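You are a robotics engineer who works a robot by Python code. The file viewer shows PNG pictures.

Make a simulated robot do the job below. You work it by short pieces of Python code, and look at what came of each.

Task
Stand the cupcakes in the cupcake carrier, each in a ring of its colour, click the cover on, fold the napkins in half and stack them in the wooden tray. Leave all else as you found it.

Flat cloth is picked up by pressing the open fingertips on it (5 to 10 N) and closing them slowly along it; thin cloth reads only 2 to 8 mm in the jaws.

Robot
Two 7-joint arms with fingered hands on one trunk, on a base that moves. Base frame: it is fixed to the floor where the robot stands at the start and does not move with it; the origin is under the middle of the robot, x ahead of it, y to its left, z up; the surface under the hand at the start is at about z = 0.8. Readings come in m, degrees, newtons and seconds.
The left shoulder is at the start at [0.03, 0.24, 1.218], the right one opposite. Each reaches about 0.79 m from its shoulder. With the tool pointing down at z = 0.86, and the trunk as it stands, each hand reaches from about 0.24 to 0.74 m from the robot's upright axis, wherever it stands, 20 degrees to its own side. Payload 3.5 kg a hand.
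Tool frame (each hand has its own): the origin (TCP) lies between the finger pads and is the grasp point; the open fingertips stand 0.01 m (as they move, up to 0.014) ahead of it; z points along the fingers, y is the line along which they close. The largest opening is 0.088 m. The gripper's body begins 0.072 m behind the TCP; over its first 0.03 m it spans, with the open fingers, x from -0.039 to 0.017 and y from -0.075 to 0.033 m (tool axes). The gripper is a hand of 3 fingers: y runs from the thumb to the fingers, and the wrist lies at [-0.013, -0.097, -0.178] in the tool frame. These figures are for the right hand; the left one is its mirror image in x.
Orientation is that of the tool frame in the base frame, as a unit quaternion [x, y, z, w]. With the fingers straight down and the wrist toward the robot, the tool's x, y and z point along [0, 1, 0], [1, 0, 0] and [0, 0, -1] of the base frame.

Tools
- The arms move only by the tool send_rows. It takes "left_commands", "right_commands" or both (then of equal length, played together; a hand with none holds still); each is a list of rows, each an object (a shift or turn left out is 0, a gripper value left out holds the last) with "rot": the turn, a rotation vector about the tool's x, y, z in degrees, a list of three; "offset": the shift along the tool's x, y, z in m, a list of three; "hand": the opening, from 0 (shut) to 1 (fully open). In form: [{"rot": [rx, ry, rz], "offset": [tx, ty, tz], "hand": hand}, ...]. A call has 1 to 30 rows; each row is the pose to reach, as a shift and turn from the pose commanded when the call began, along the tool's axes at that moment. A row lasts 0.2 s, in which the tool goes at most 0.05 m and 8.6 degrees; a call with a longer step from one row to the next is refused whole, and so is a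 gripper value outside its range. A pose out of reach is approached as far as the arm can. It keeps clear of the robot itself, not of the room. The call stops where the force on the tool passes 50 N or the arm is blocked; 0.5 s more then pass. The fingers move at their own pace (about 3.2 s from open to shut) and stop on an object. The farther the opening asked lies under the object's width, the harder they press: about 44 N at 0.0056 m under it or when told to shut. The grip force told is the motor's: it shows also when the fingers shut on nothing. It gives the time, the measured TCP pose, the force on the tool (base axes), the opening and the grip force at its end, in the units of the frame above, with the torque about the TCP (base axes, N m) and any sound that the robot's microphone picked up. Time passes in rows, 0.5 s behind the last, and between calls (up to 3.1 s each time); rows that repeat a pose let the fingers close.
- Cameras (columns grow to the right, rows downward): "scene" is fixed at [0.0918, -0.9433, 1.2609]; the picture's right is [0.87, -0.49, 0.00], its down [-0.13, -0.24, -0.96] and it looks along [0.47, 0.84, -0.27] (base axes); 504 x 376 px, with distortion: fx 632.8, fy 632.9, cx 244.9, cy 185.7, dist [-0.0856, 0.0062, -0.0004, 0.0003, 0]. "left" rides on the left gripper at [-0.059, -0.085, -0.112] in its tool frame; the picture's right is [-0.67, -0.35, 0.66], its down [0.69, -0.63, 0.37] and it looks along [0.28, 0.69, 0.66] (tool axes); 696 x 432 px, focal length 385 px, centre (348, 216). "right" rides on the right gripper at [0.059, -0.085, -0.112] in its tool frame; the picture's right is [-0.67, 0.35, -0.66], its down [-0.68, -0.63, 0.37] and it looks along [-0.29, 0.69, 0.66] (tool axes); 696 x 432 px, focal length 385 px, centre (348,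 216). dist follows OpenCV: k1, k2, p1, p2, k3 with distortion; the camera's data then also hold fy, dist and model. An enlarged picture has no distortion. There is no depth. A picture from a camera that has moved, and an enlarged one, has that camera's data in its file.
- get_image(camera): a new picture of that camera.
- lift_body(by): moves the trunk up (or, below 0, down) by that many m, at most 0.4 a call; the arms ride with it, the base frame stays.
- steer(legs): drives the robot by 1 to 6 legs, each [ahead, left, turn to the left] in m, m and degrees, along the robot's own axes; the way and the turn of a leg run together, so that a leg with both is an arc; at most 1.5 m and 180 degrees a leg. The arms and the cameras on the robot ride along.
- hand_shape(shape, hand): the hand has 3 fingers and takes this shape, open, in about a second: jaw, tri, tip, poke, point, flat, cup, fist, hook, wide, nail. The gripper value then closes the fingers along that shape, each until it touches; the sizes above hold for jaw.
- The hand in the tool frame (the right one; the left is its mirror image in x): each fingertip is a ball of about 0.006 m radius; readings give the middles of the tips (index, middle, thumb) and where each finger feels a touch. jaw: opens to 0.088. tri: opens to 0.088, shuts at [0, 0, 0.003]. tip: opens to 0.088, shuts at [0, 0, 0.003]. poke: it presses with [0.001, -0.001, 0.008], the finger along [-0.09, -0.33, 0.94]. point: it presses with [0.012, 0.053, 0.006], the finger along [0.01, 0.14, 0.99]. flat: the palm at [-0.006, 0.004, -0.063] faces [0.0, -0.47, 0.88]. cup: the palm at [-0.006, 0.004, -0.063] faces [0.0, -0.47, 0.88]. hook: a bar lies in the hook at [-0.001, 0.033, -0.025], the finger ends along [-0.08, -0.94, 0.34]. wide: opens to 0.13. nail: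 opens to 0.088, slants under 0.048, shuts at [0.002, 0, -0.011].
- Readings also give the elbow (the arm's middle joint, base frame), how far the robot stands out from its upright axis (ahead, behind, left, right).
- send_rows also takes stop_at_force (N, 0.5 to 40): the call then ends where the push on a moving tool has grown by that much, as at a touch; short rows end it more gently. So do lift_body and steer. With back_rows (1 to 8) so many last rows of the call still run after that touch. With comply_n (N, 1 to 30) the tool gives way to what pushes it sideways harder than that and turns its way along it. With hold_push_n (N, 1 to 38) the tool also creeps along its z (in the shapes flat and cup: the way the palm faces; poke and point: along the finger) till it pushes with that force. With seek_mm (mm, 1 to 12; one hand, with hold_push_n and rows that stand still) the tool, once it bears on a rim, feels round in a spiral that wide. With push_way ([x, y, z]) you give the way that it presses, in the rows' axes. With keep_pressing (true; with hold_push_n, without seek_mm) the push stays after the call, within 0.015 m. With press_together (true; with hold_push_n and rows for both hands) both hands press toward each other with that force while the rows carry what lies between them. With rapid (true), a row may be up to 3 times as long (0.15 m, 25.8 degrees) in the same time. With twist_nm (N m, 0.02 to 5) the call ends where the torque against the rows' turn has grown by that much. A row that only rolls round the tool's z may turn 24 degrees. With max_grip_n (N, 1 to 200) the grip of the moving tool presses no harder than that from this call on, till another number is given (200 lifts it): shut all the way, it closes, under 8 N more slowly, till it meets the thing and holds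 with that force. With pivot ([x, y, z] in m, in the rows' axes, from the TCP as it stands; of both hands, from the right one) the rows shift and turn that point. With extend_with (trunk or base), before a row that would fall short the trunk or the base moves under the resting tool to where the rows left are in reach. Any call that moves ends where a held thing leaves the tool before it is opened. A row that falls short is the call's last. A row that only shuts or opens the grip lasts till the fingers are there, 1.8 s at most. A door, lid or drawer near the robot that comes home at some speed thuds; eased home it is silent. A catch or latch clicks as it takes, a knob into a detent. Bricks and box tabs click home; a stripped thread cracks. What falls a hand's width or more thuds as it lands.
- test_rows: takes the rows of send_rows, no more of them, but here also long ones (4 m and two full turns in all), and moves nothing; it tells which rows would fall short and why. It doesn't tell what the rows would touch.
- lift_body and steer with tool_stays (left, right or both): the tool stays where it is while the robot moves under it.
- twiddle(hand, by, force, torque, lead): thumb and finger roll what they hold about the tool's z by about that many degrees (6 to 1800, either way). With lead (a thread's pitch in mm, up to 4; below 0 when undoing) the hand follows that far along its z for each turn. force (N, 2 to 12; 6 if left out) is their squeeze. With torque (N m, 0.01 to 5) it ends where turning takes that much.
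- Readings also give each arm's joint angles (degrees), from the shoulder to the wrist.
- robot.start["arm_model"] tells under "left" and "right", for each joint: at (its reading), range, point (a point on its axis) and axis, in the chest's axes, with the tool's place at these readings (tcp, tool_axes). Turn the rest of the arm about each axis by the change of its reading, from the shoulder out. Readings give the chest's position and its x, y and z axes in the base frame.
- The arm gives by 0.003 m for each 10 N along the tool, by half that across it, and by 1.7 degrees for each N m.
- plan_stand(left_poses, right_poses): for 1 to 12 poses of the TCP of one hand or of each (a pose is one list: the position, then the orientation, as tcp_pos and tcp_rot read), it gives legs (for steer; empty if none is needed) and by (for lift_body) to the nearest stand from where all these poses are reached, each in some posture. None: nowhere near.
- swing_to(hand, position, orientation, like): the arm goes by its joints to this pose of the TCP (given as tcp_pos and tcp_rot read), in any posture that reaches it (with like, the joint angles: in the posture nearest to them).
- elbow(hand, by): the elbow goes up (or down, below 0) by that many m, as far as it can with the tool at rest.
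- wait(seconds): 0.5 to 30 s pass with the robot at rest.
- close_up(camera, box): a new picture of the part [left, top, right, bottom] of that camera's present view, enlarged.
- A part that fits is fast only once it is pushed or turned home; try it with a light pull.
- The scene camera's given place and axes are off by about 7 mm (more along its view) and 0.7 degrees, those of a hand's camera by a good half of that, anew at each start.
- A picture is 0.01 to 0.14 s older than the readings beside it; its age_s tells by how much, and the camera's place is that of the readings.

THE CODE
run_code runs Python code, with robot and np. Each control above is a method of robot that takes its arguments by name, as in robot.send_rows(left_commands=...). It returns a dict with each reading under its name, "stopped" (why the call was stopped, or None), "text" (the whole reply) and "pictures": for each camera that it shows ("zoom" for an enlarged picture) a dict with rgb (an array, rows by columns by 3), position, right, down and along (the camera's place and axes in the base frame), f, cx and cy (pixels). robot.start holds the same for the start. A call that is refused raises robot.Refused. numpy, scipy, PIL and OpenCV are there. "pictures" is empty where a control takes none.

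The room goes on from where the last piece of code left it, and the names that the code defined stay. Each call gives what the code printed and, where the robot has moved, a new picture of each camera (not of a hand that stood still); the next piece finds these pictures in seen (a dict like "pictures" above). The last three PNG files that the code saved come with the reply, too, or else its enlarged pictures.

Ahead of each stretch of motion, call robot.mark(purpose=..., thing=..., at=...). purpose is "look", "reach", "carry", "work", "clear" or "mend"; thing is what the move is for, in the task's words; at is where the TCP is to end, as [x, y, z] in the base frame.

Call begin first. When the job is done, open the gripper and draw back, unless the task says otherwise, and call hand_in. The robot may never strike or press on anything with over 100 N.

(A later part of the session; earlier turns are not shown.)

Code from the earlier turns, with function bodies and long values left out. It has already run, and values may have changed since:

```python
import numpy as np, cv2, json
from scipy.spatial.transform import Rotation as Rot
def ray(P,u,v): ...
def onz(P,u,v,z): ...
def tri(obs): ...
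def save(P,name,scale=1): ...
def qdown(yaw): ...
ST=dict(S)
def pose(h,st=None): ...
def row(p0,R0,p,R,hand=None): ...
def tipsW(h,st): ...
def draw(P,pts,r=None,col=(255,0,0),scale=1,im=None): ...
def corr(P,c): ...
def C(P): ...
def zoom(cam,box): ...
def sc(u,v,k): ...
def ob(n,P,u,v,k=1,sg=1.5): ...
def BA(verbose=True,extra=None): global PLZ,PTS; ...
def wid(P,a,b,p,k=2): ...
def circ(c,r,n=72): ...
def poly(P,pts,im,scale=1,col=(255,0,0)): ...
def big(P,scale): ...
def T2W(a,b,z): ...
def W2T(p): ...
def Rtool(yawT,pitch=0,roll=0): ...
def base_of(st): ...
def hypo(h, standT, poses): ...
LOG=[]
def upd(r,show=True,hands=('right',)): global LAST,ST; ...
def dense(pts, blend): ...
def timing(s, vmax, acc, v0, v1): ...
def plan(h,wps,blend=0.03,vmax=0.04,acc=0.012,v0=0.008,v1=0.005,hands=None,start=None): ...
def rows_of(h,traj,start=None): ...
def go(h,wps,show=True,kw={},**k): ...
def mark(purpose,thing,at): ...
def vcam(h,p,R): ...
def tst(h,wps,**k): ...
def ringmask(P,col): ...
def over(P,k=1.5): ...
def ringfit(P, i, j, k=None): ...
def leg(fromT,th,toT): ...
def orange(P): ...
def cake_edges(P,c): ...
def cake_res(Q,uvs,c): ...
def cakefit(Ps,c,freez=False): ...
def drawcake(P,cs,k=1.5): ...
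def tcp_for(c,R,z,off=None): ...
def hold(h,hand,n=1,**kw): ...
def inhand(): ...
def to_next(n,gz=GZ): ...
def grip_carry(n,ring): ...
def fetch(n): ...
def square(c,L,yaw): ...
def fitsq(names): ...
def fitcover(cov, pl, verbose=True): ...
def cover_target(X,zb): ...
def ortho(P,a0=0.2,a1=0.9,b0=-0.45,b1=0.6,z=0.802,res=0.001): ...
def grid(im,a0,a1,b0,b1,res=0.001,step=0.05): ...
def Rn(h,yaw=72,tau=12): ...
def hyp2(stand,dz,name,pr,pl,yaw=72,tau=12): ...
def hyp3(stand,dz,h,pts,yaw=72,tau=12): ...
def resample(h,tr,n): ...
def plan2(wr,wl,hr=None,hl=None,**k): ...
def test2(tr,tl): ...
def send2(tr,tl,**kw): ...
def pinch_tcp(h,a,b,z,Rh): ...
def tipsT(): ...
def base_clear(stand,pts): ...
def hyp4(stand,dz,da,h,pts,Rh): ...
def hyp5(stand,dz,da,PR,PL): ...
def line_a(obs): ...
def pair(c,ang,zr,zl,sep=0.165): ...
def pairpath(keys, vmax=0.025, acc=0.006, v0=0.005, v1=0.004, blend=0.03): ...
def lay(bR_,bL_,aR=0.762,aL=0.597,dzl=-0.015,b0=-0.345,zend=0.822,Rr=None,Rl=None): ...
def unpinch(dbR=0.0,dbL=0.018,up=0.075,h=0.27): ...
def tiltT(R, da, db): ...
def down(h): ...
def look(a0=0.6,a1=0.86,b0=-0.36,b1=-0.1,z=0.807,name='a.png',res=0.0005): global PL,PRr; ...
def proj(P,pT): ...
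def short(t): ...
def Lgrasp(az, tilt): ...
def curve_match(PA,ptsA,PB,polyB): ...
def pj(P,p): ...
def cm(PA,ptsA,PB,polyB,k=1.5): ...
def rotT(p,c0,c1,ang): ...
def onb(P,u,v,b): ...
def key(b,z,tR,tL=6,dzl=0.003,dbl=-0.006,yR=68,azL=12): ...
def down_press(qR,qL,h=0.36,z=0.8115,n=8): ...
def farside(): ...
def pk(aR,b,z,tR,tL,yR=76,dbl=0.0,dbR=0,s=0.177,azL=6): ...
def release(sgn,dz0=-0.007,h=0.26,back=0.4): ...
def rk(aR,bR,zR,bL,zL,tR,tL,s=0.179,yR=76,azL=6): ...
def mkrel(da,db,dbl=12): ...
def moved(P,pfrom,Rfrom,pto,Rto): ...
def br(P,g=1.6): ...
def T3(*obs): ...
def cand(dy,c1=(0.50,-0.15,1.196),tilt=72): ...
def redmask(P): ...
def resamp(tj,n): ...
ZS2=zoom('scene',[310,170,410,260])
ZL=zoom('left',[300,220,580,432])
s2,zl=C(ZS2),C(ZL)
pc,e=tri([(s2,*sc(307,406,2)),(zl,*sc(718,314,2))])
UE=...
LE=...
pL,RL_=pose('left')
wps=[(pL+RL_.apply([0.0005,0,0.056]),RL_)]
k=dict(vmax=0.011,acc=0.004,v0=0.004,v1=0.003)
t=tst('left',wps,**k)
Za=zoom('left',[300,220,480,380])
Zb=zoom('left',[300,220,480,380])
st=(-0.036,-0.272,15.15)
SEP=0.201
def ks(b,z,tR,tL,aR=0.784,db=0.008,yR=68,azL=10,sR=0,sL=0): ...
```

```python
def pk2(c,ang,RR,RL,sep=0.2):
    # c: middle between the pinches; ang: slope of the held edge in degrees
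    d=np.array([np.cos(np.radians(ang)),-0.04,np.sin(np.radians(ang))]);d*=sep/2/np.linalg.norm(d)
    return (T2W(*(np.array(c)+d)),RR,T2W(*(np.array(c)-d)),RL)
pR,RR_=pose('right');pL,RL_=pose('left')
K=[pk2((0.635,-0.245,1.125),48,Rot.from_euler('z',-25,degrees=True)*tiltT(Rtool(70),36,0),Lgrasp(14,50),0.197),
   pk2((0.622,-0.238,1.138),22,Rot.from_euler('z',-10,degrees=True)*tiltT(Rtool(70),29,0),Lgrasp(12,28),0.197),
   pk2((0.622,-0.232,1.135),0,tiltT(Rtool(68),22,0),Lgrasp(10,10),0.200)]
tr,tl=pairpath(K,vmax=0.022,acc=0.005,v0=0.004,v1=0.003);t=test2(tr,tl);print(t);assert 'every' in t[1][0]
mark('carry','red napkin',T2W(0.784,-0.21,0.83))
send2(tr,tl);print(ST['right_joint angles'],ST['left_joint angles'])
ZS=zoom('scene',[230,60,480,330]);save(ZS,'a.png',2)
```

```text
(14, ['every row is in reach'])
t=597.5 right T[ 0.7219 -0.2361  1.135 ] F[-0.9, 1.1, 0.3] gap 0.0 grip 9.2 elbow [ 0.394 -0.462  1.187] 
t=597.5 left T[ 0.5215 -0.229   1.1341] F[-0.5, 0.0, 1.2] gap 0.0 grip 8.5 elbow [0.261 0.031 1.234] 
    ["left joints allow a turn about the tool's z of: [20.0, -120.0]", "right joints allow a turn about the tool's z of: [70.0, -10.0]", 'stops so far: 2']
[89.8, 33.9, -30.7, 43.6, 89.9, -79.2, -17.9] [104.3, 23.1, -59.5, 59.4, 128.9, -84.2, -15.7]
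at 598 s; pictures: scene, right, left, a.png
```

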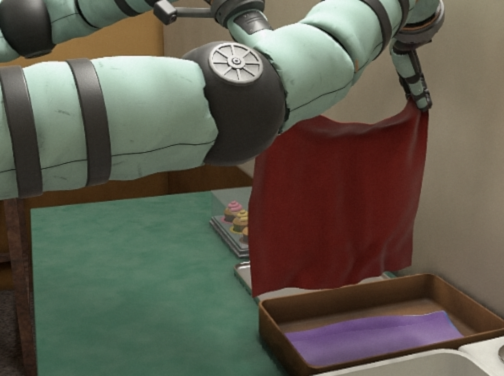

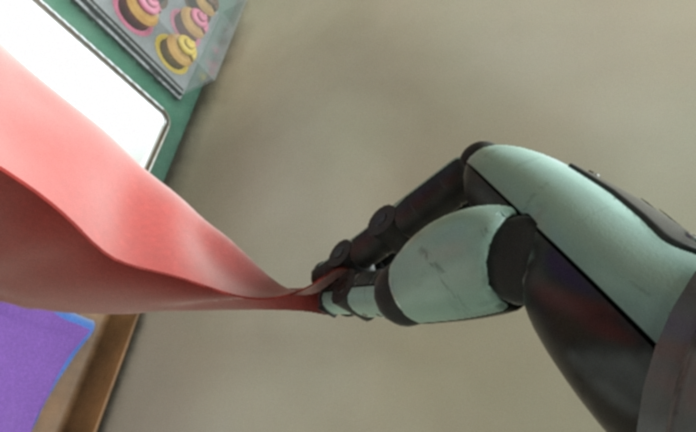

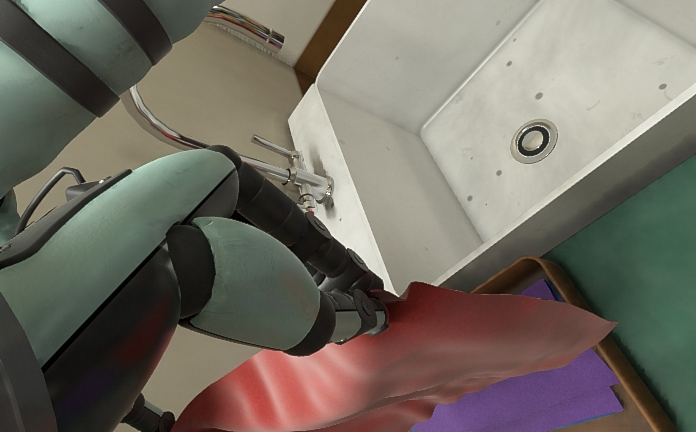

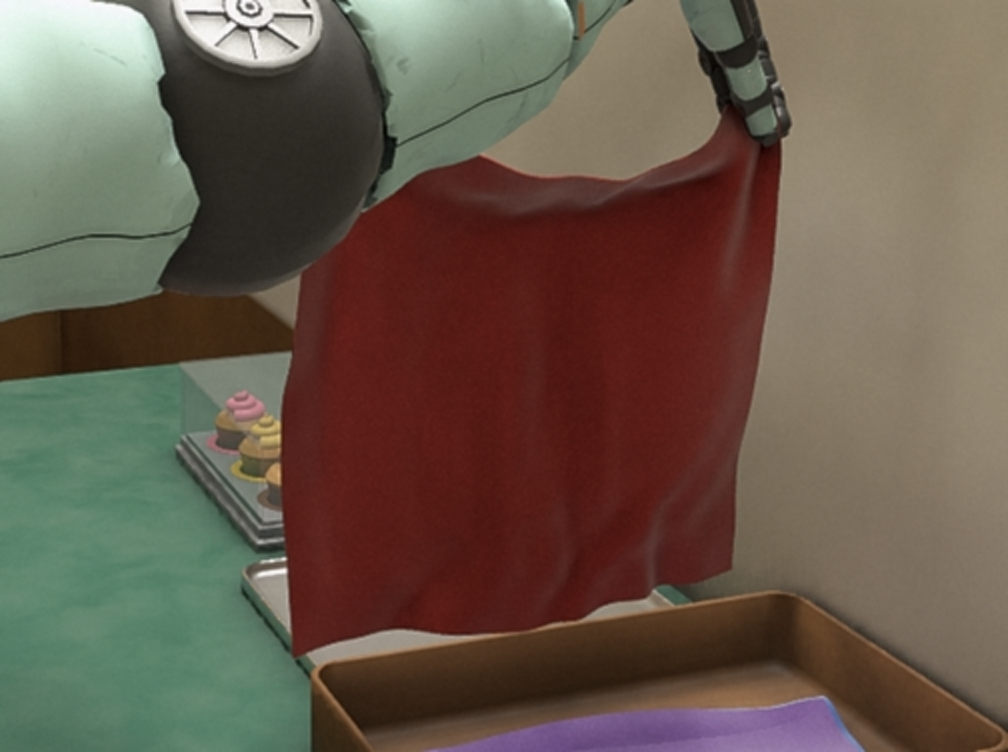

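```python
upd(robot.lift_body(by=-0.135,tool_stays='both'),True,('right','left'));print(ST['trunk travel left (down, up)'],ST['right_joint angles'],ST['left_joint angles'])
ZS=zoom('scene',[230,60,480,330]);save(ZS,'a.png',2)
PL=robot.get_image(camera='left')['pictures']['left'];PL['cam']='left';save(PL,'b.png',2)
```

```text
t=600.8 right T[ 0.7204 -0.2365  1.1371] F[-0.9, 2.0, -0.2] gap 0.0 grip 8.9 elbow [ 0.439 -0.454  1.113] 
t=600.8 left T[ 0.5204 -0.2291  1.1357] F[1.0, 0.2, 1.8] gap 0.0 grip 9.2 elbow [0.293 0.024 1.168] 
    ['stops so far: 2']
[-0.106, 0.348] [115.5, 42.6, -30.6, 47.1, 100.3, -100.1, -2.2] [132.1, 27.9, -56.2, 54.7, 142.8, -100.8, -1.9]
at 601 s; pictures: scene, a.png, b.png
```

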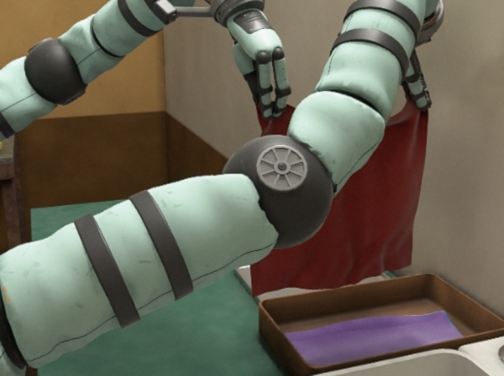

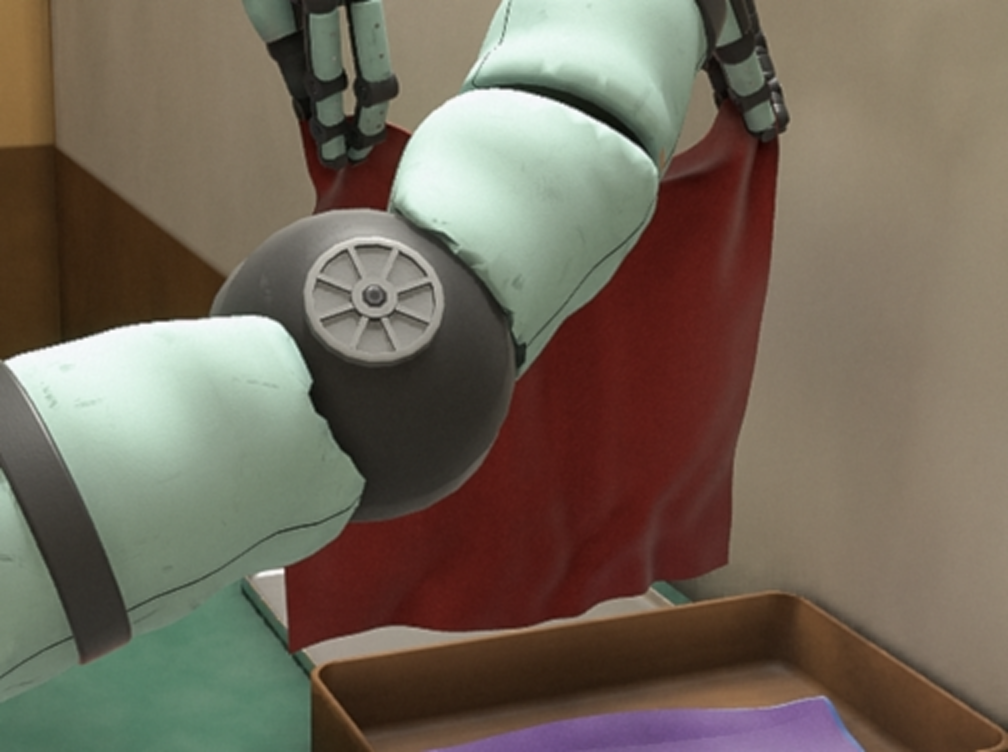

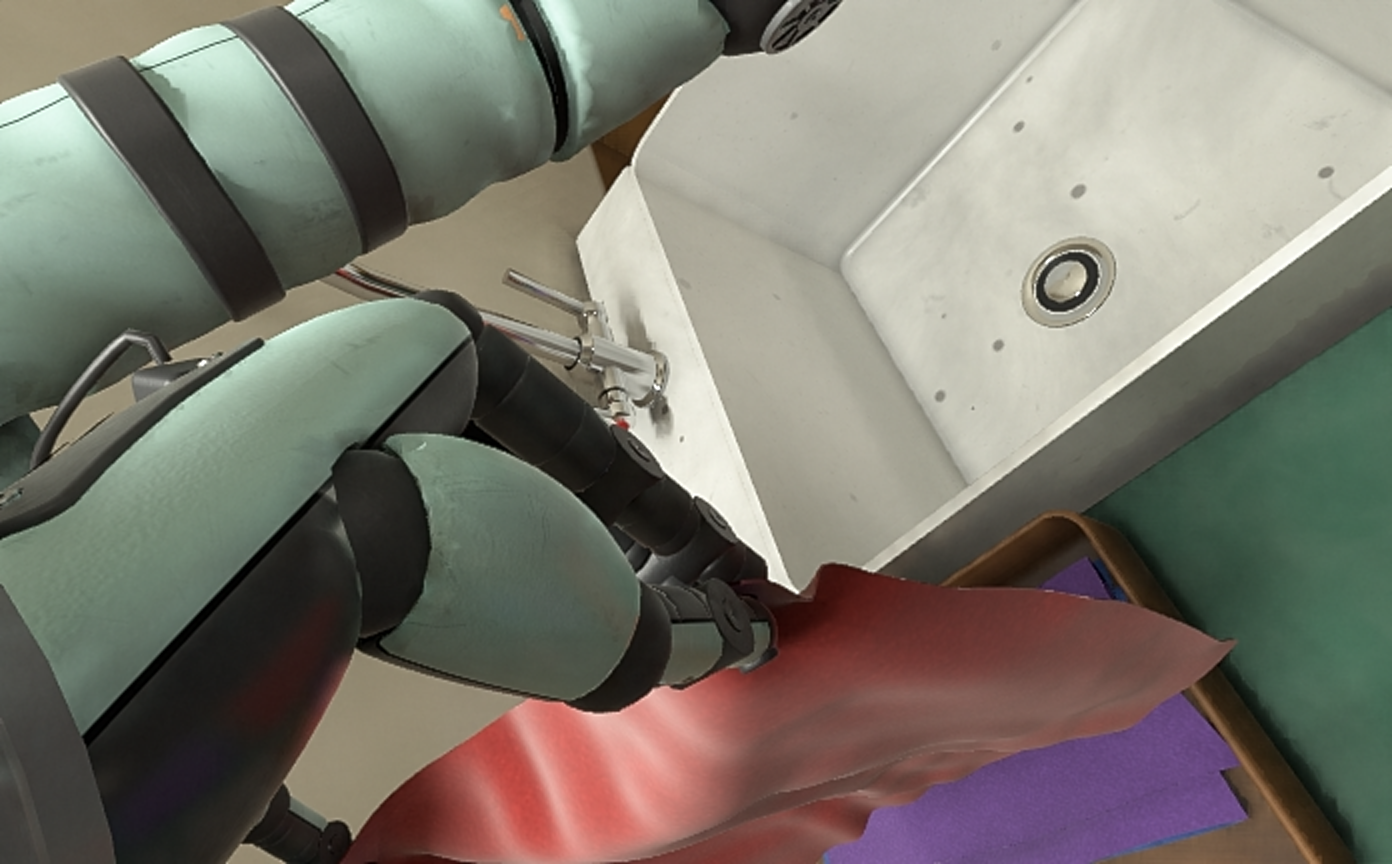

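```python
S=C(ZS);L=C(PL)
print('near lower',T3((S,*sc(289,651,2)),(L,*sc(1237,641,2))))
for nm,u in[('far lower',(728,564)),('mid lower',(500,628)),('near top',(301,121)),('far top edge',(730,104)),('far side',(778,140))]:
    print(nm,[onb(S,*sc(*u,2),b).round(3).tolist() for b in(-0.215,-0.235,-0.255)])
print('purple',[W2T(onz(L,*sc(*u,2),0.812)).round(3).tolist() for u in[(1248,817),(1243,765),(1090,558)]])
SEP=0.207
def kk(b,z,tR,tL,aR=0.786,db=0.008,yR=68,azL=10,sR=0,sL=0,dzl=0.0):
    return (T2W(aR,b-db/2,z),tiltT(Rtool(yR),tR,sR),T2W(aR-SEP,b+db/2,z+dzl),tiltT(Lgrasp(azL,tL),0,sL))
for tR in(28,32,36):
    KA=[kk(-0.195,1.10,tR,15,aR=0.772),kk(-0.178,1.07,tR,14),kk(-0.176,1.04,tR-2,13)]
    KB=[kk(-0.21,1.012,tR-5,12),kk(-0.305,0.928,18,10)]
    KC=[kk(-0.262,0.895,17,8,sR=4,sL=4),kk(-0.222,0.855,18,6,sR=9,sL=9),kk(-0.206,0.83,20,5,sR=14,sL=14)]
    tr,tl=pairpath(KA+KB+KC,vmax=0.035,acc=0.01,blend=0.012);print(tR,test2(tr,tl))
```

```text
near lower ([0.5032, -0.2237, 0.9033], [0.0003, 0.0003])
far lower [[0.739, -0.215, 0.909], [0.726, -0.235, 0.92], [0.712, -0.255, 0.93]]
mid lower [[0.614, -0.215, 0.894], [0.604, -0.235, 0.904], [0.594, -0.255, 0.915]]
near top [[0.511, -0.215, 1.145], [0.504, -0.235, 1.148], [0.497, -0.255, 1.152]]
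far top edge [[0.721, -0.215, 1.142], [0.708, -0.235, 1.145], [0.695, -0.255, 1.149]]
far side [[0.749, -0.215, 1.123], [0.735, -0.235, 1.127], [0.721, -0.255, 1.131]]
purple [[0.564, -0.179, 0.812], [0.553, -0.197, 0.812], [0.558, -0.308, 0.812]]
28 (17, ['every row is in reach'])
32 (17, ['every row is in reach'])
36 (17, ['every row is in reach'])
at 601 s; pictures: scene
```

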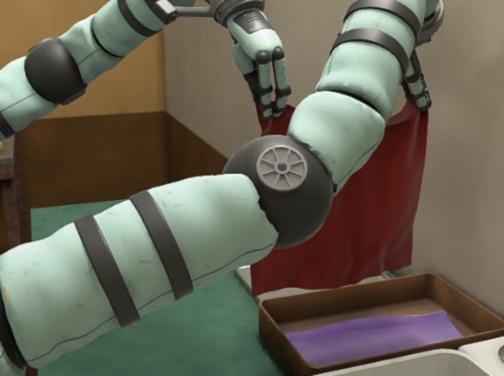

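```python
SEP=0.208
KA=[kk(-0.198,1.108,28,15,aR=0.776),kk(-0.182,1.078,29,14,aR=0.787),kk(-0.180,1.048,27,13,aR=0.787)]
tr,tl=pairpath(KA,vmax=0.012,acc=0.003,v0=0.003,v1=0.003,blend=0.015);t=test2(tr,tl);print(t);assert 'every' in t[1][0]
send2(tr,tl)
ZS=zoom('scene',[270,150,490,370]);save(ZS,'a.png',2)
look(0.52,0.86,-0.36,-0.1,z=0.812,res=0.0006,name='c.png')
```

```text
(15, ['every row is in reach'])
t=604.7 right T[ 0.7897 -0.1823  1.0467] F[-1.7, 1.6, 1.6] gap 0.0 grip 8.8 elbow [ 0.43  -0.379  1.105] 
t=604.7 left T[ 0.5801 -0.1755  1.0463] F[0.0, -0.6, 2.4] gap 0.0 grip 9.2 elbow [0.31  0.055 1.107] 
    ["left joints allow a turn about the tool's z of: [20.0, -130.0]", "right joints allow a turn about the tool's z of: [60.0, 0.0]", 'stops so far: 2']
at 605 s; pictures: scene, right, left, a.png, c.png
```

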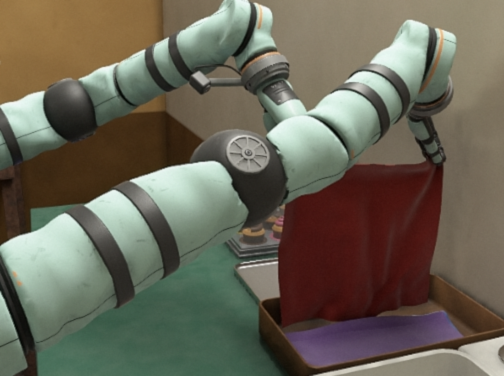

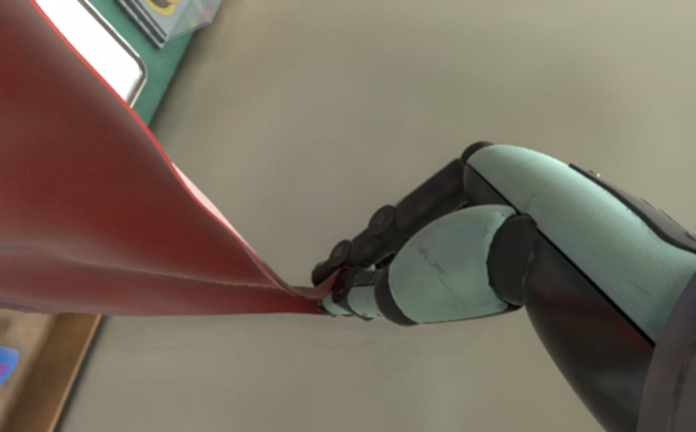

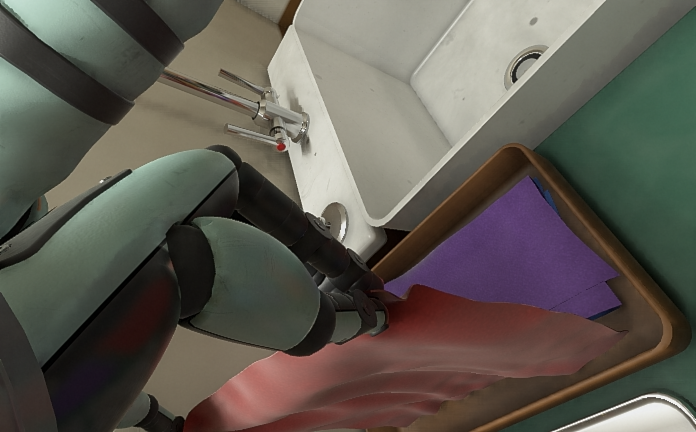

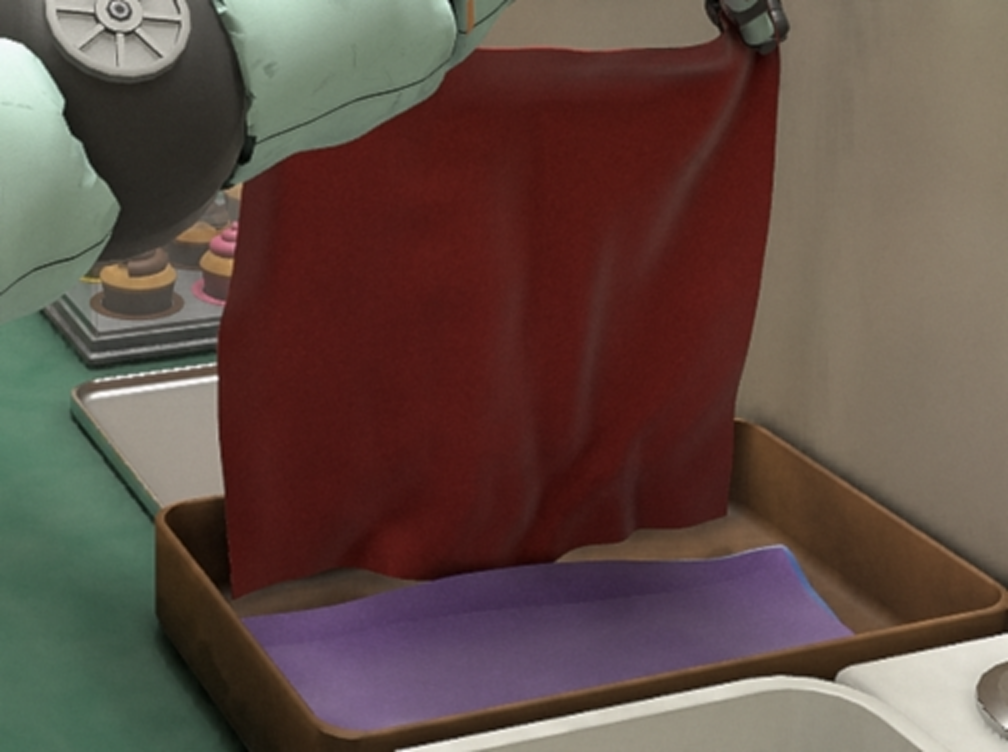

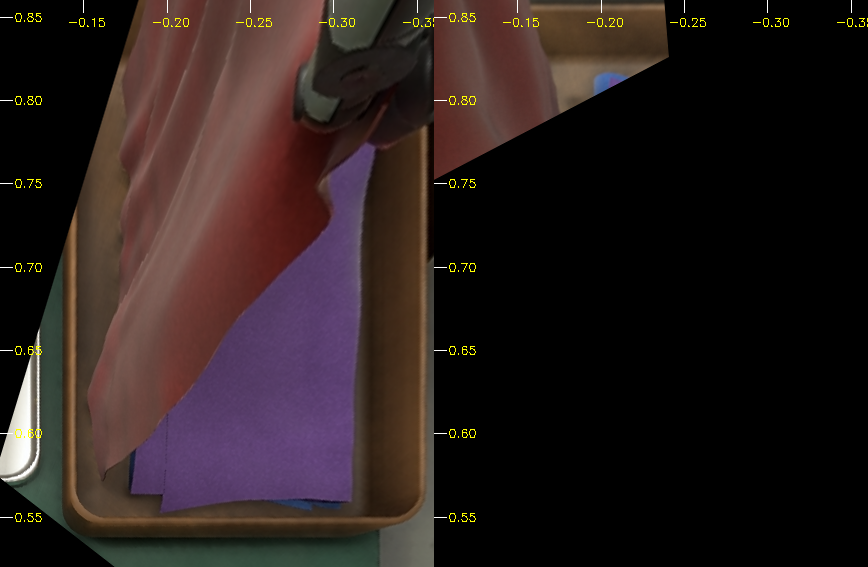

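```python
SEP=0.209
KB=[kk(-0.196,1.034,26,13,aR=0.786),kk(-0.232,1.004,24,12,aR=0.786),kk(-0.310,0.932,18,10,aR=0.786)]
tr,tl=pairpath(KB,vmax=0.012,acc=0.003,v0=0.003,v1=0.003,blend=0.015);t=test2(tr,tl);print(t);assert 'every' in t[1][0]
mark('work','red napkin',T2W(0.786,-0.21,0.83))
send2(tr,tl)
ZS=zoom('scene',[260,200,504,376]);save(ZS,'a.png',2)
look(0.52,0.86,-0.36,-0.1,z=0.815,res=0.0006,name='c.png')
```

```text
(18, ['every row is in reach'])
t=609.0 right T[ 0.7846 -0.3165  0.9317] F[-0.6, 2.1, 2.4] gap 0.0 grip 8.5 elbow [ 0.448 -0.506  0.997] 
t=609.0 left T[ 0.5773 -0.3072  0.932 ] F[0.2, -0.1, 1.1] gap 0.0 grip 8.8 elbow [ 0.328 -0.025  1.054] 
    ["left joints allow a turn about the tool's z of: [10.0, -80.0]", "right joints allow a turn about the tool's z of: [80.0, -10.0]", 'stops so far: 2']
at 609 s; pictures: scene, right, left, a.png, c.png
```

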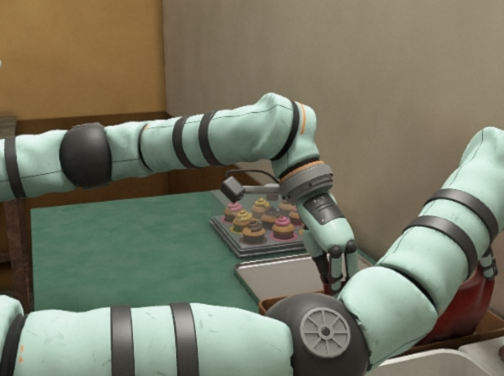

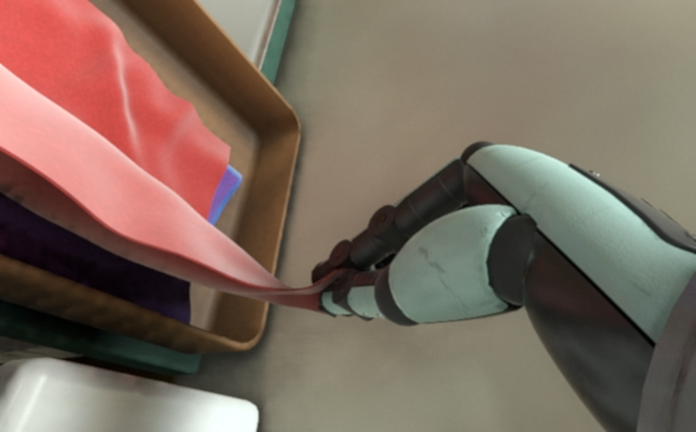

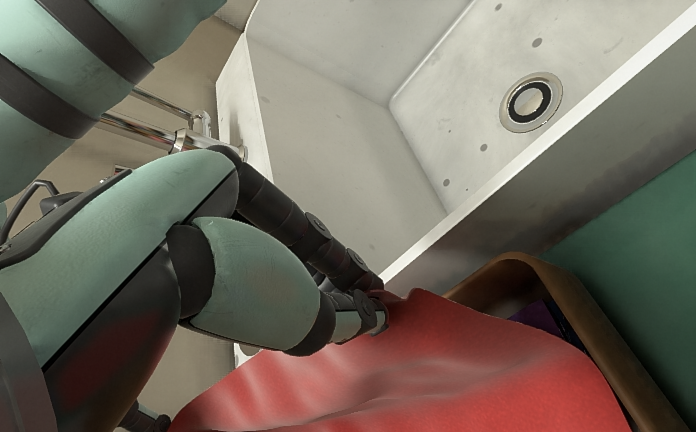

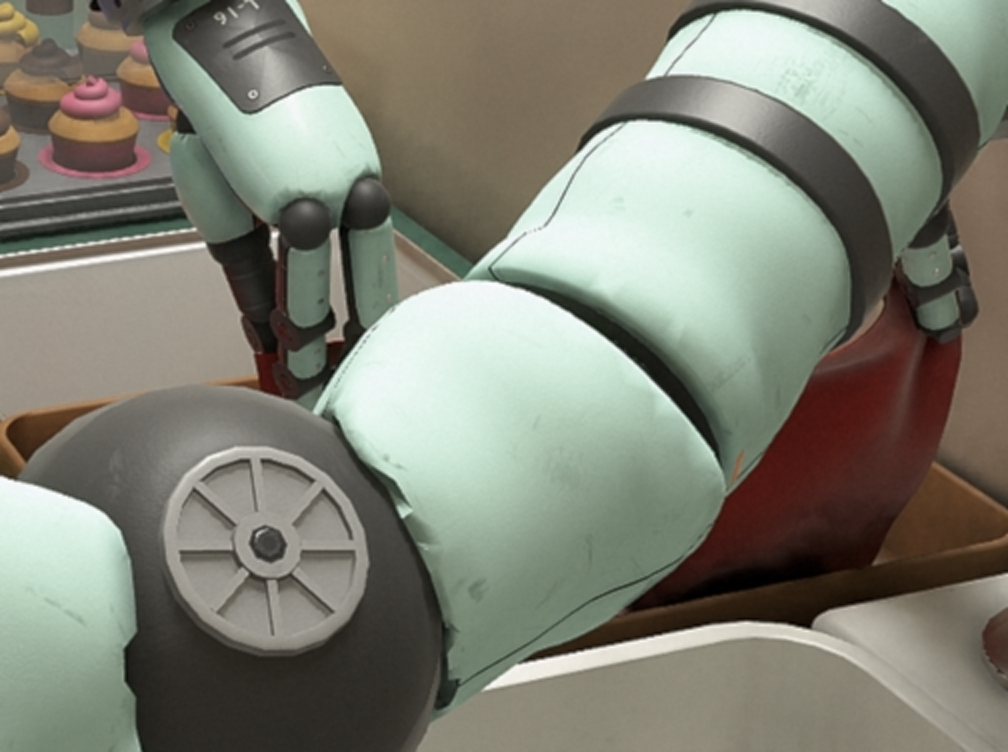

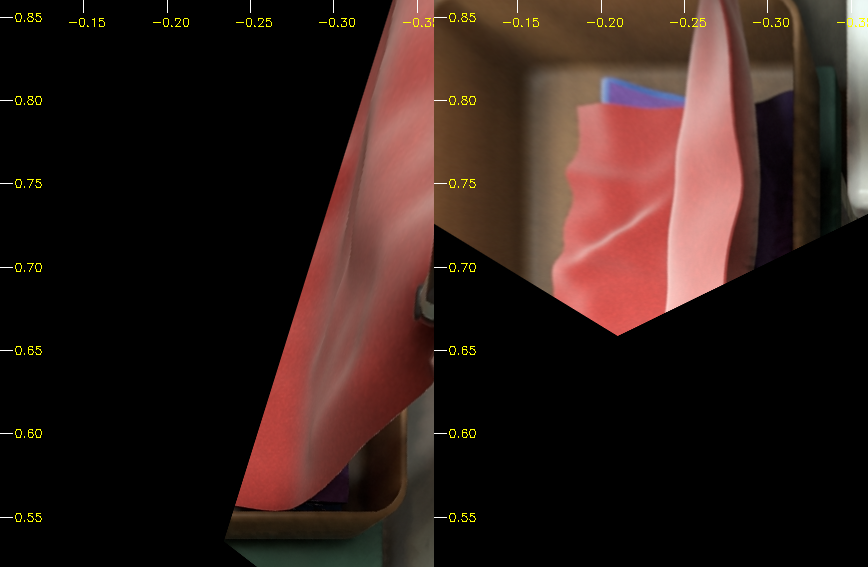

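```python
SEP=0.2105
KC=[kk(-0.308,0.924,18,10,aR=0.783),kk(-0.270,0.908,17,9,aR=0.782,sR=2,sL=2),kk(-0.238,0.885,17,7,aR=0.781,sR=5,sL=5),kk(-0.218,0.858,18,6,aR=0.781,sR=8,sL=8)]
tr,tl=pairpath(KC,vmax=0.010,acc=0.003,v0=0.003,v1=0.003,blend=0.012);t=test2(tr,tl);print(t);assert 'every' in t[1][0]
send2(tr,tl)
ZS=zoom('scene',[260,230,504,376]);save(ZS,'a.png',2)
look(0.52,0.86,-0.36,-0.1,z=0.815,res=0.0006,name='c.png')
save(br(zoom('left',[330,130,600,432]),1.4),'b.png',1.5)
```

```text
(15, ['every row is in reach'])
t=612.6 right T[ 0.781  -0.2207  0.8577] F[-1.0, 0.6, 2.0] gap 0.0 grip 9.6 elbow [ 0.448 -0.432  0.982] 
t=612.6 left T[ 0.5704 -0.2132  0.8589] F[-0.2, 0.2, 0.8] gap 0.0 grip 9.3 elbow [0.315 0.075 0.986] 
    ["left joints allow a turn about the tool's z of: [40.0, -150.0]", "right joints allow a turn about the tool's z of: [90.0, -10.0]", 'stops so far: 2']
at 613 s; pictures: scene, right, left, a.png, c.png, b.png
```

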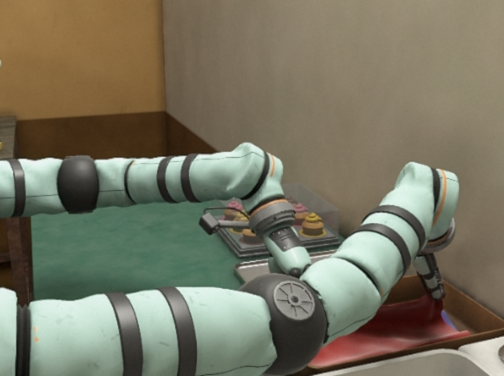

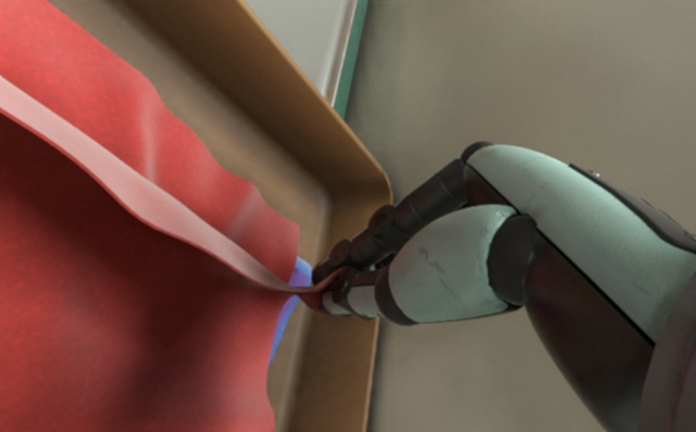

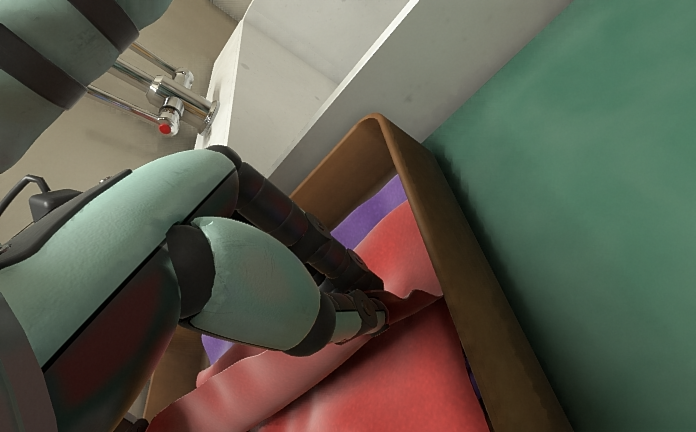

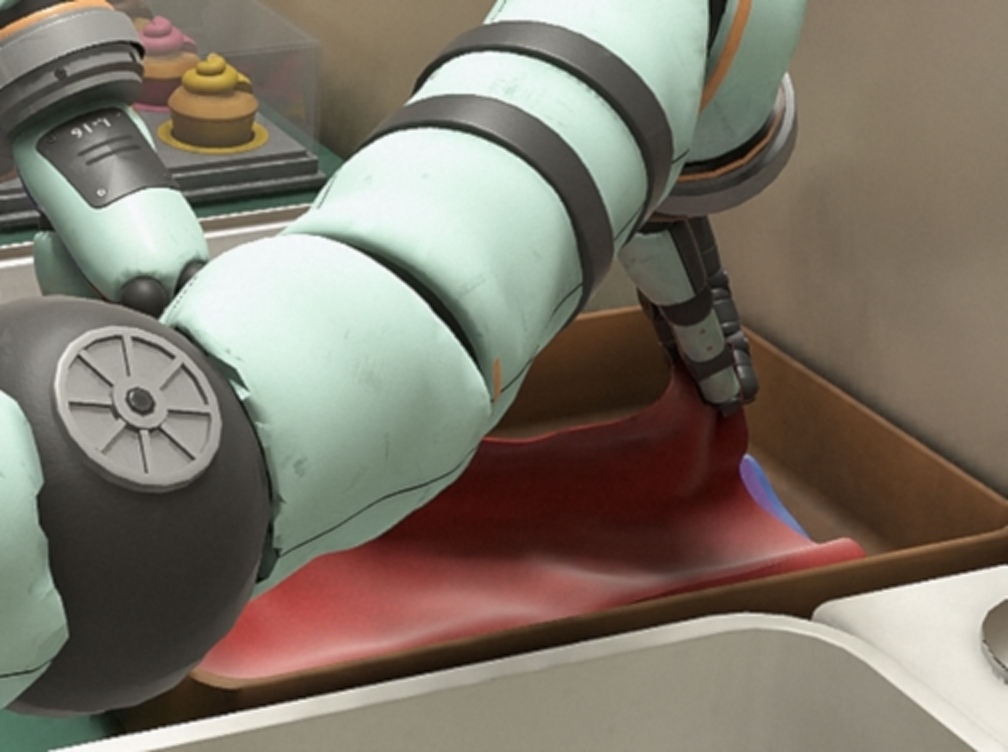

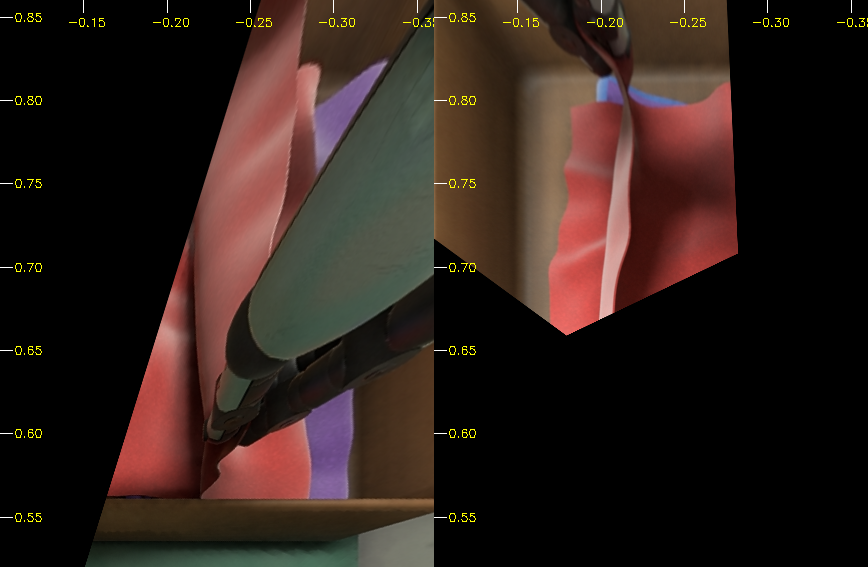

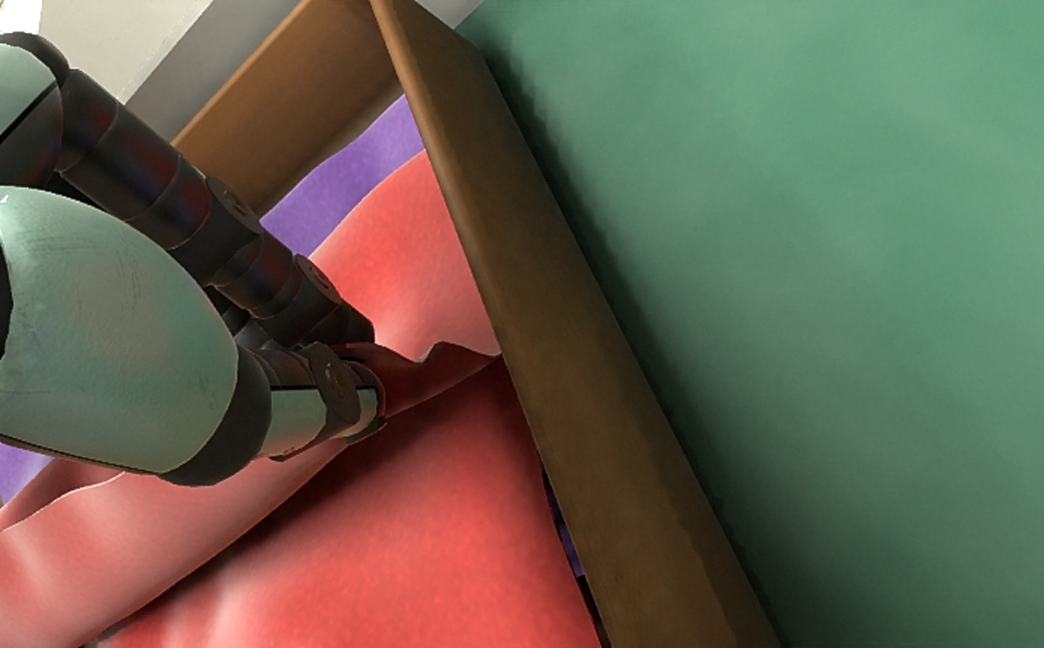

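```python
KD=[(T2W(0.782,-0.208,0.846),tiltT(Rtool(68),18,8),T2W(0.573,-0.190,0.846),tiltT(Lgrasp(10,5),0,0))]
tr,tl=pairpath(KD,vmax=0.007,acc=0.003,v0=0.003,v1=0.002);t=test2(tr,tl);print(t);assert 'every' in t[1][0]
send2(tr,tl);tipsT()
look(0.52,0.86,-0.36,-0.1,z=0.812,res=0.0006,name='c.png')
ZL=zoom('left',[330,130,600,432]);save(br(ZL,1.6),'b.png',2)
ZR=zoom('right',[150,150,400,432]);save(br(ZR,1.3),'a.png',2)
```

```text
(6, ['every row is in reach'])
t=614.8 right T[ 0.782  -0.2093  0.8471] F[-2.4, 1.1, 1.3] gap 0.0 grip 9.6 elbow [ 0.447 -0.419  0.981] 
t=614.8 left T[ 0.573  -0.1904  0.8458] F[-0.5, -0.7, 1.2] gap 0.0 grip 8.9 elbow [0.316 0.072 0.995] 
    ["left joints allow a turn about the tool's z of: [30.0, -140.0]", "right joints allow a turn about the tool's z of: [80.0, 0.0]", 'stops so far: 2']
right [[0.7774, -0.207, 0.8429], [0.7918, -0.2118, 0.8453], [0.7835, -0.2134, 0.8448]]
left [[0.5716, -0.1925, 0.8431], [0.5816, -0.1884, 0.8432], [0.5751, -0.182, 0.8426]]
at 615 s; pictures: scene, right, left, c.png, b.png, a.png
```

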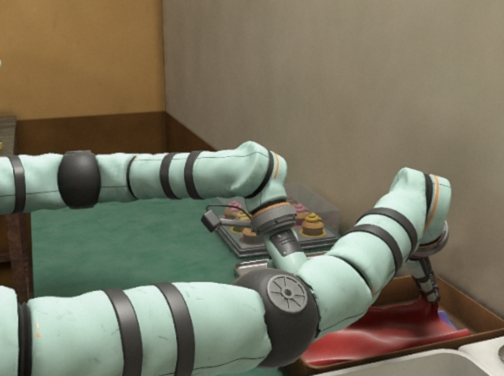

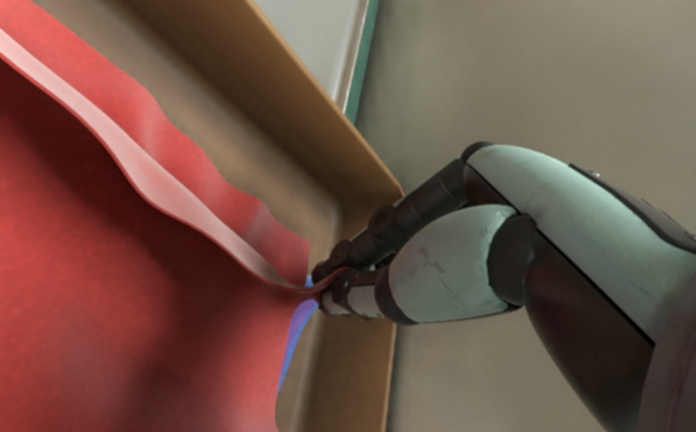

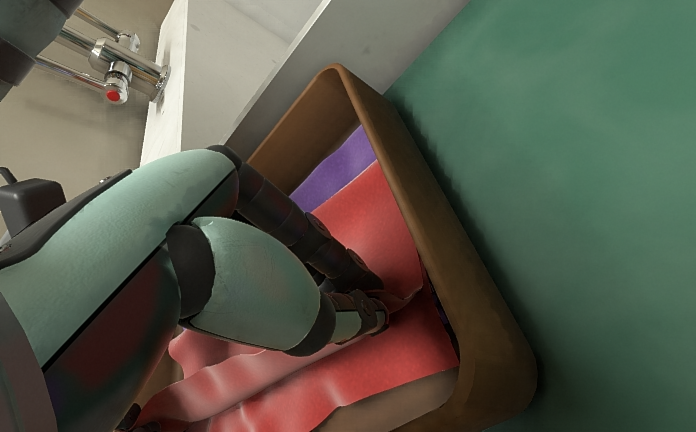

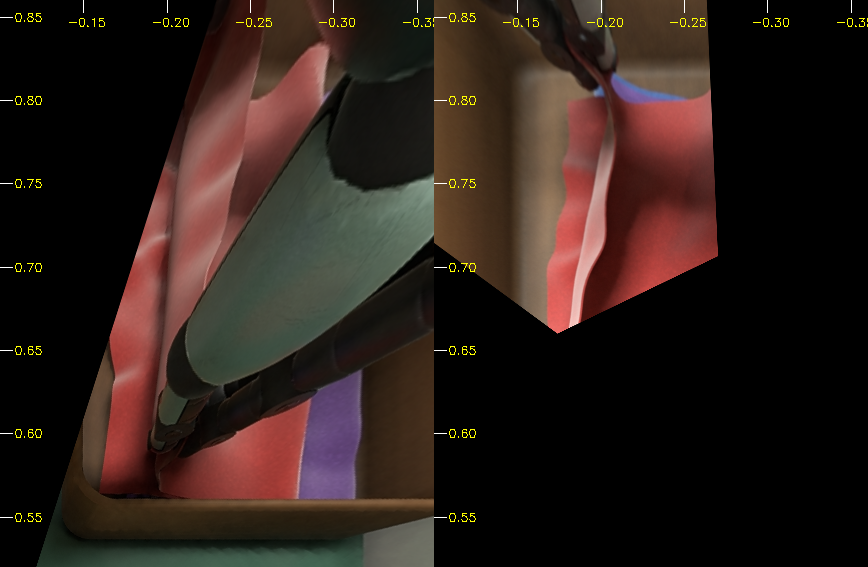

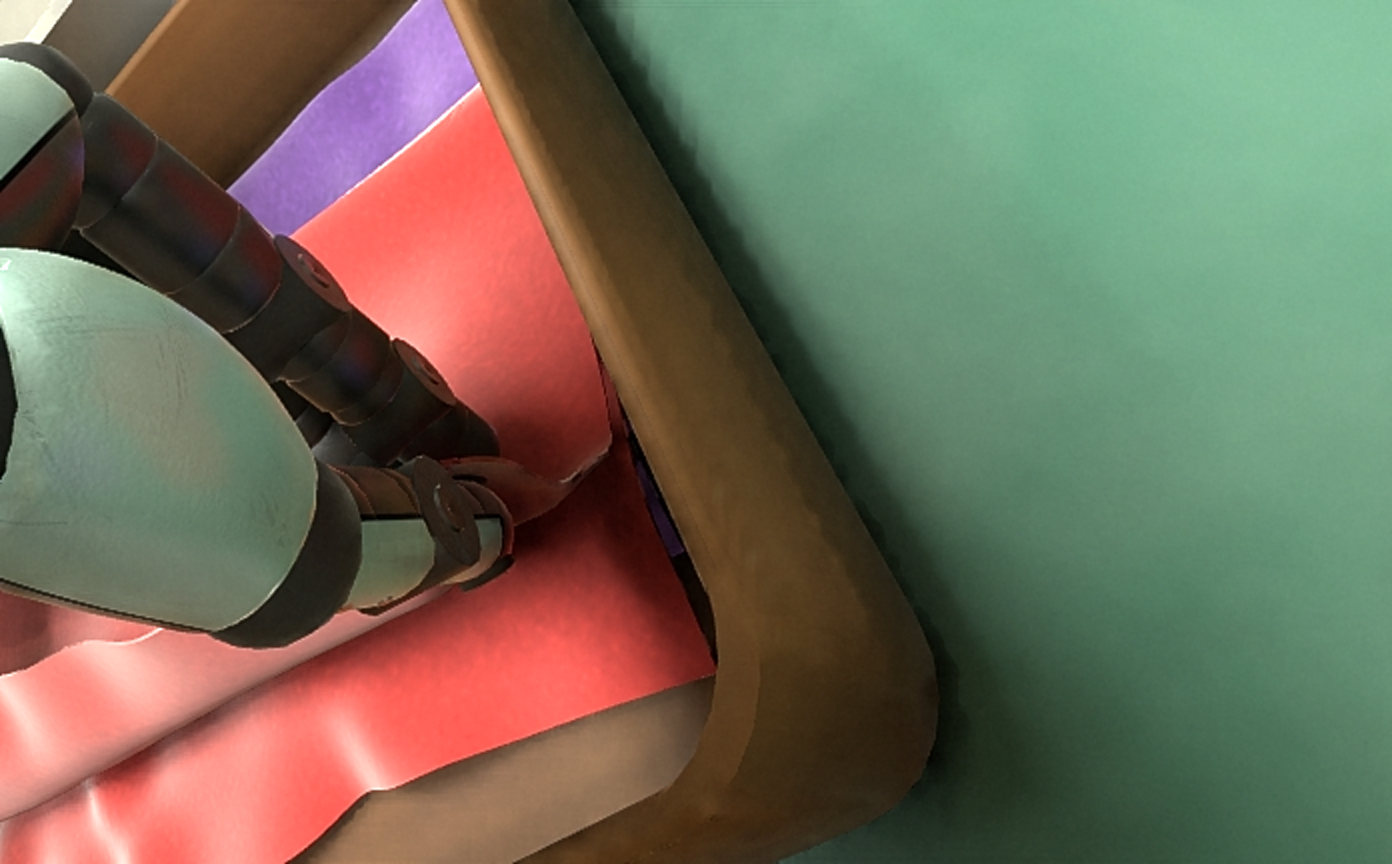

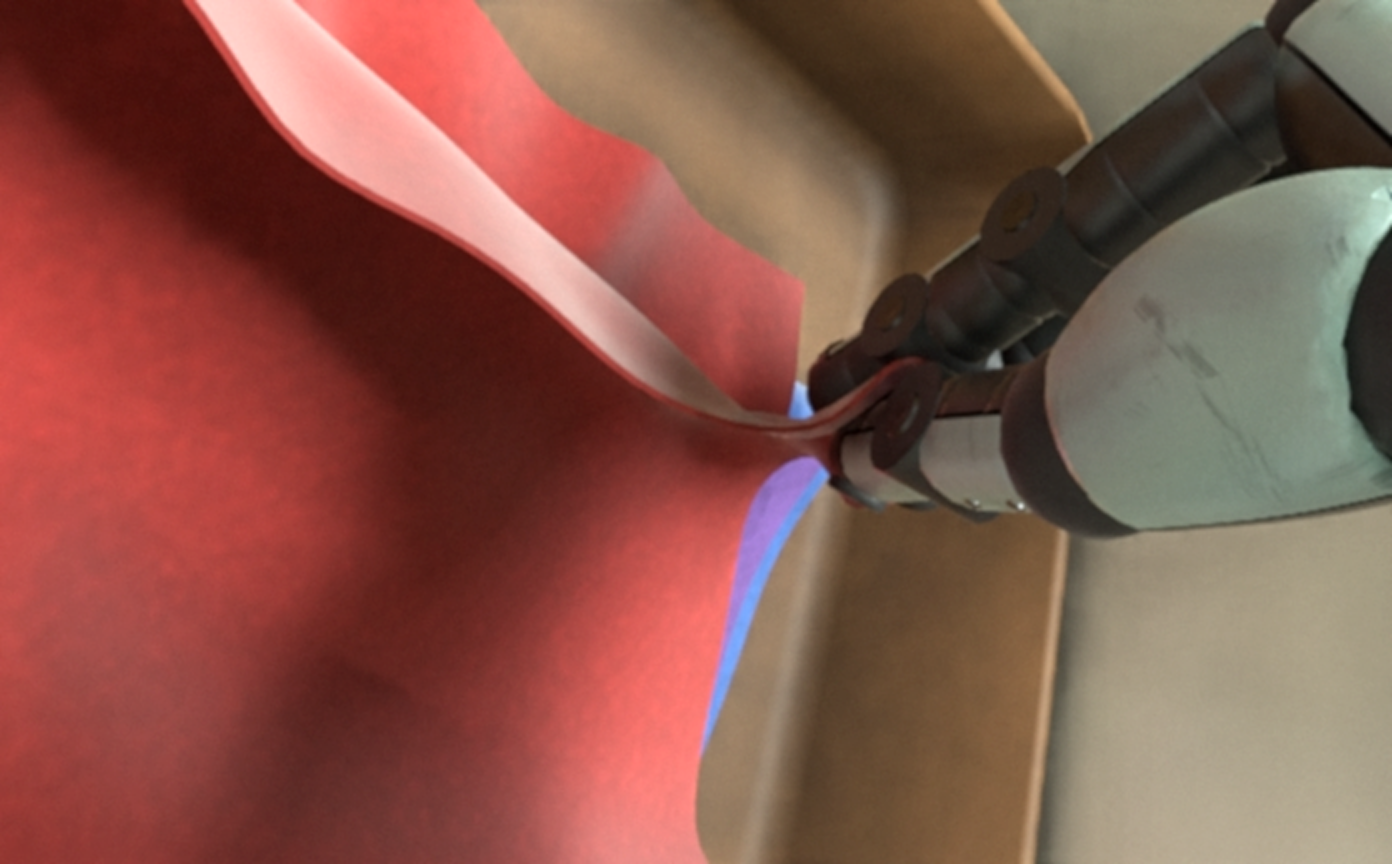

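```python
KE=[(T2W(0.7835,-0.201,0.839),tiltT(Rtool(68),19,12),T2W(0.572,-0.182,0.836),tiltT(Lgrasp(10,5),0,3)),
    (T2W(0.784,-0.197,0.830),tiltT(Rtool(68),20,16),T2W(0.572,-0.179,0.825),tiltT(Lgrasp(10,5),0,6))]
tr,tl=pairpath(KE,vmax=0.006,acc=0.003,v0=0.003,v1=0.002,blend=0.005);t=test2(tr,tl);print(t);assert 'every' in t[1][0]
send2(tr,tl,stop_at_force=7);tipsT()
look(0.52,0.86,-0.36,-0.1,z=0.815,res=0.0006,name='c.png')
ZL=zoom('left',[130,200,500,432]);save(br(ZL,1.6),'b.png',2)
ZR=zoom('right',[0,0,420,432]);save(br(ZR,1.3),'a.png',2)
```

```text
(6, ['every row is in reach'])
t=617.0 right T[ 0.7839 -0.1962  0.8288] F[0.2, 2.3, 1.4] gap 0.0 grip 9.1 elbow [ 0.44  -0.382  0.991] 
t=617.0 left T[ 0.5714 -0.1787  0.8245] F[-0.3, -0.5, 2.6] gap 0.0 grip 9.6 elbow [0.308 0.089 0.969] 
    ["left joints allow a turn about the tool's z of: [30.0, -130.0]", "right joints allow a turn about the tool's z of: [80.0, 0.0]", 'stops so far: 2']
right [[0.7795, -0.1943, 0.8242], [0.7936, -0.1993, 0.8275], [0.7853, -0.2006, 0.8271]]
left [[0.57, -0.181, 0.8221], [0.58, -0.1769, 0.8216], [0.5735, -0.1707, 0.8205]]
at 617 s; pictures: scene, right, left, c.png, b.png, a.png
```

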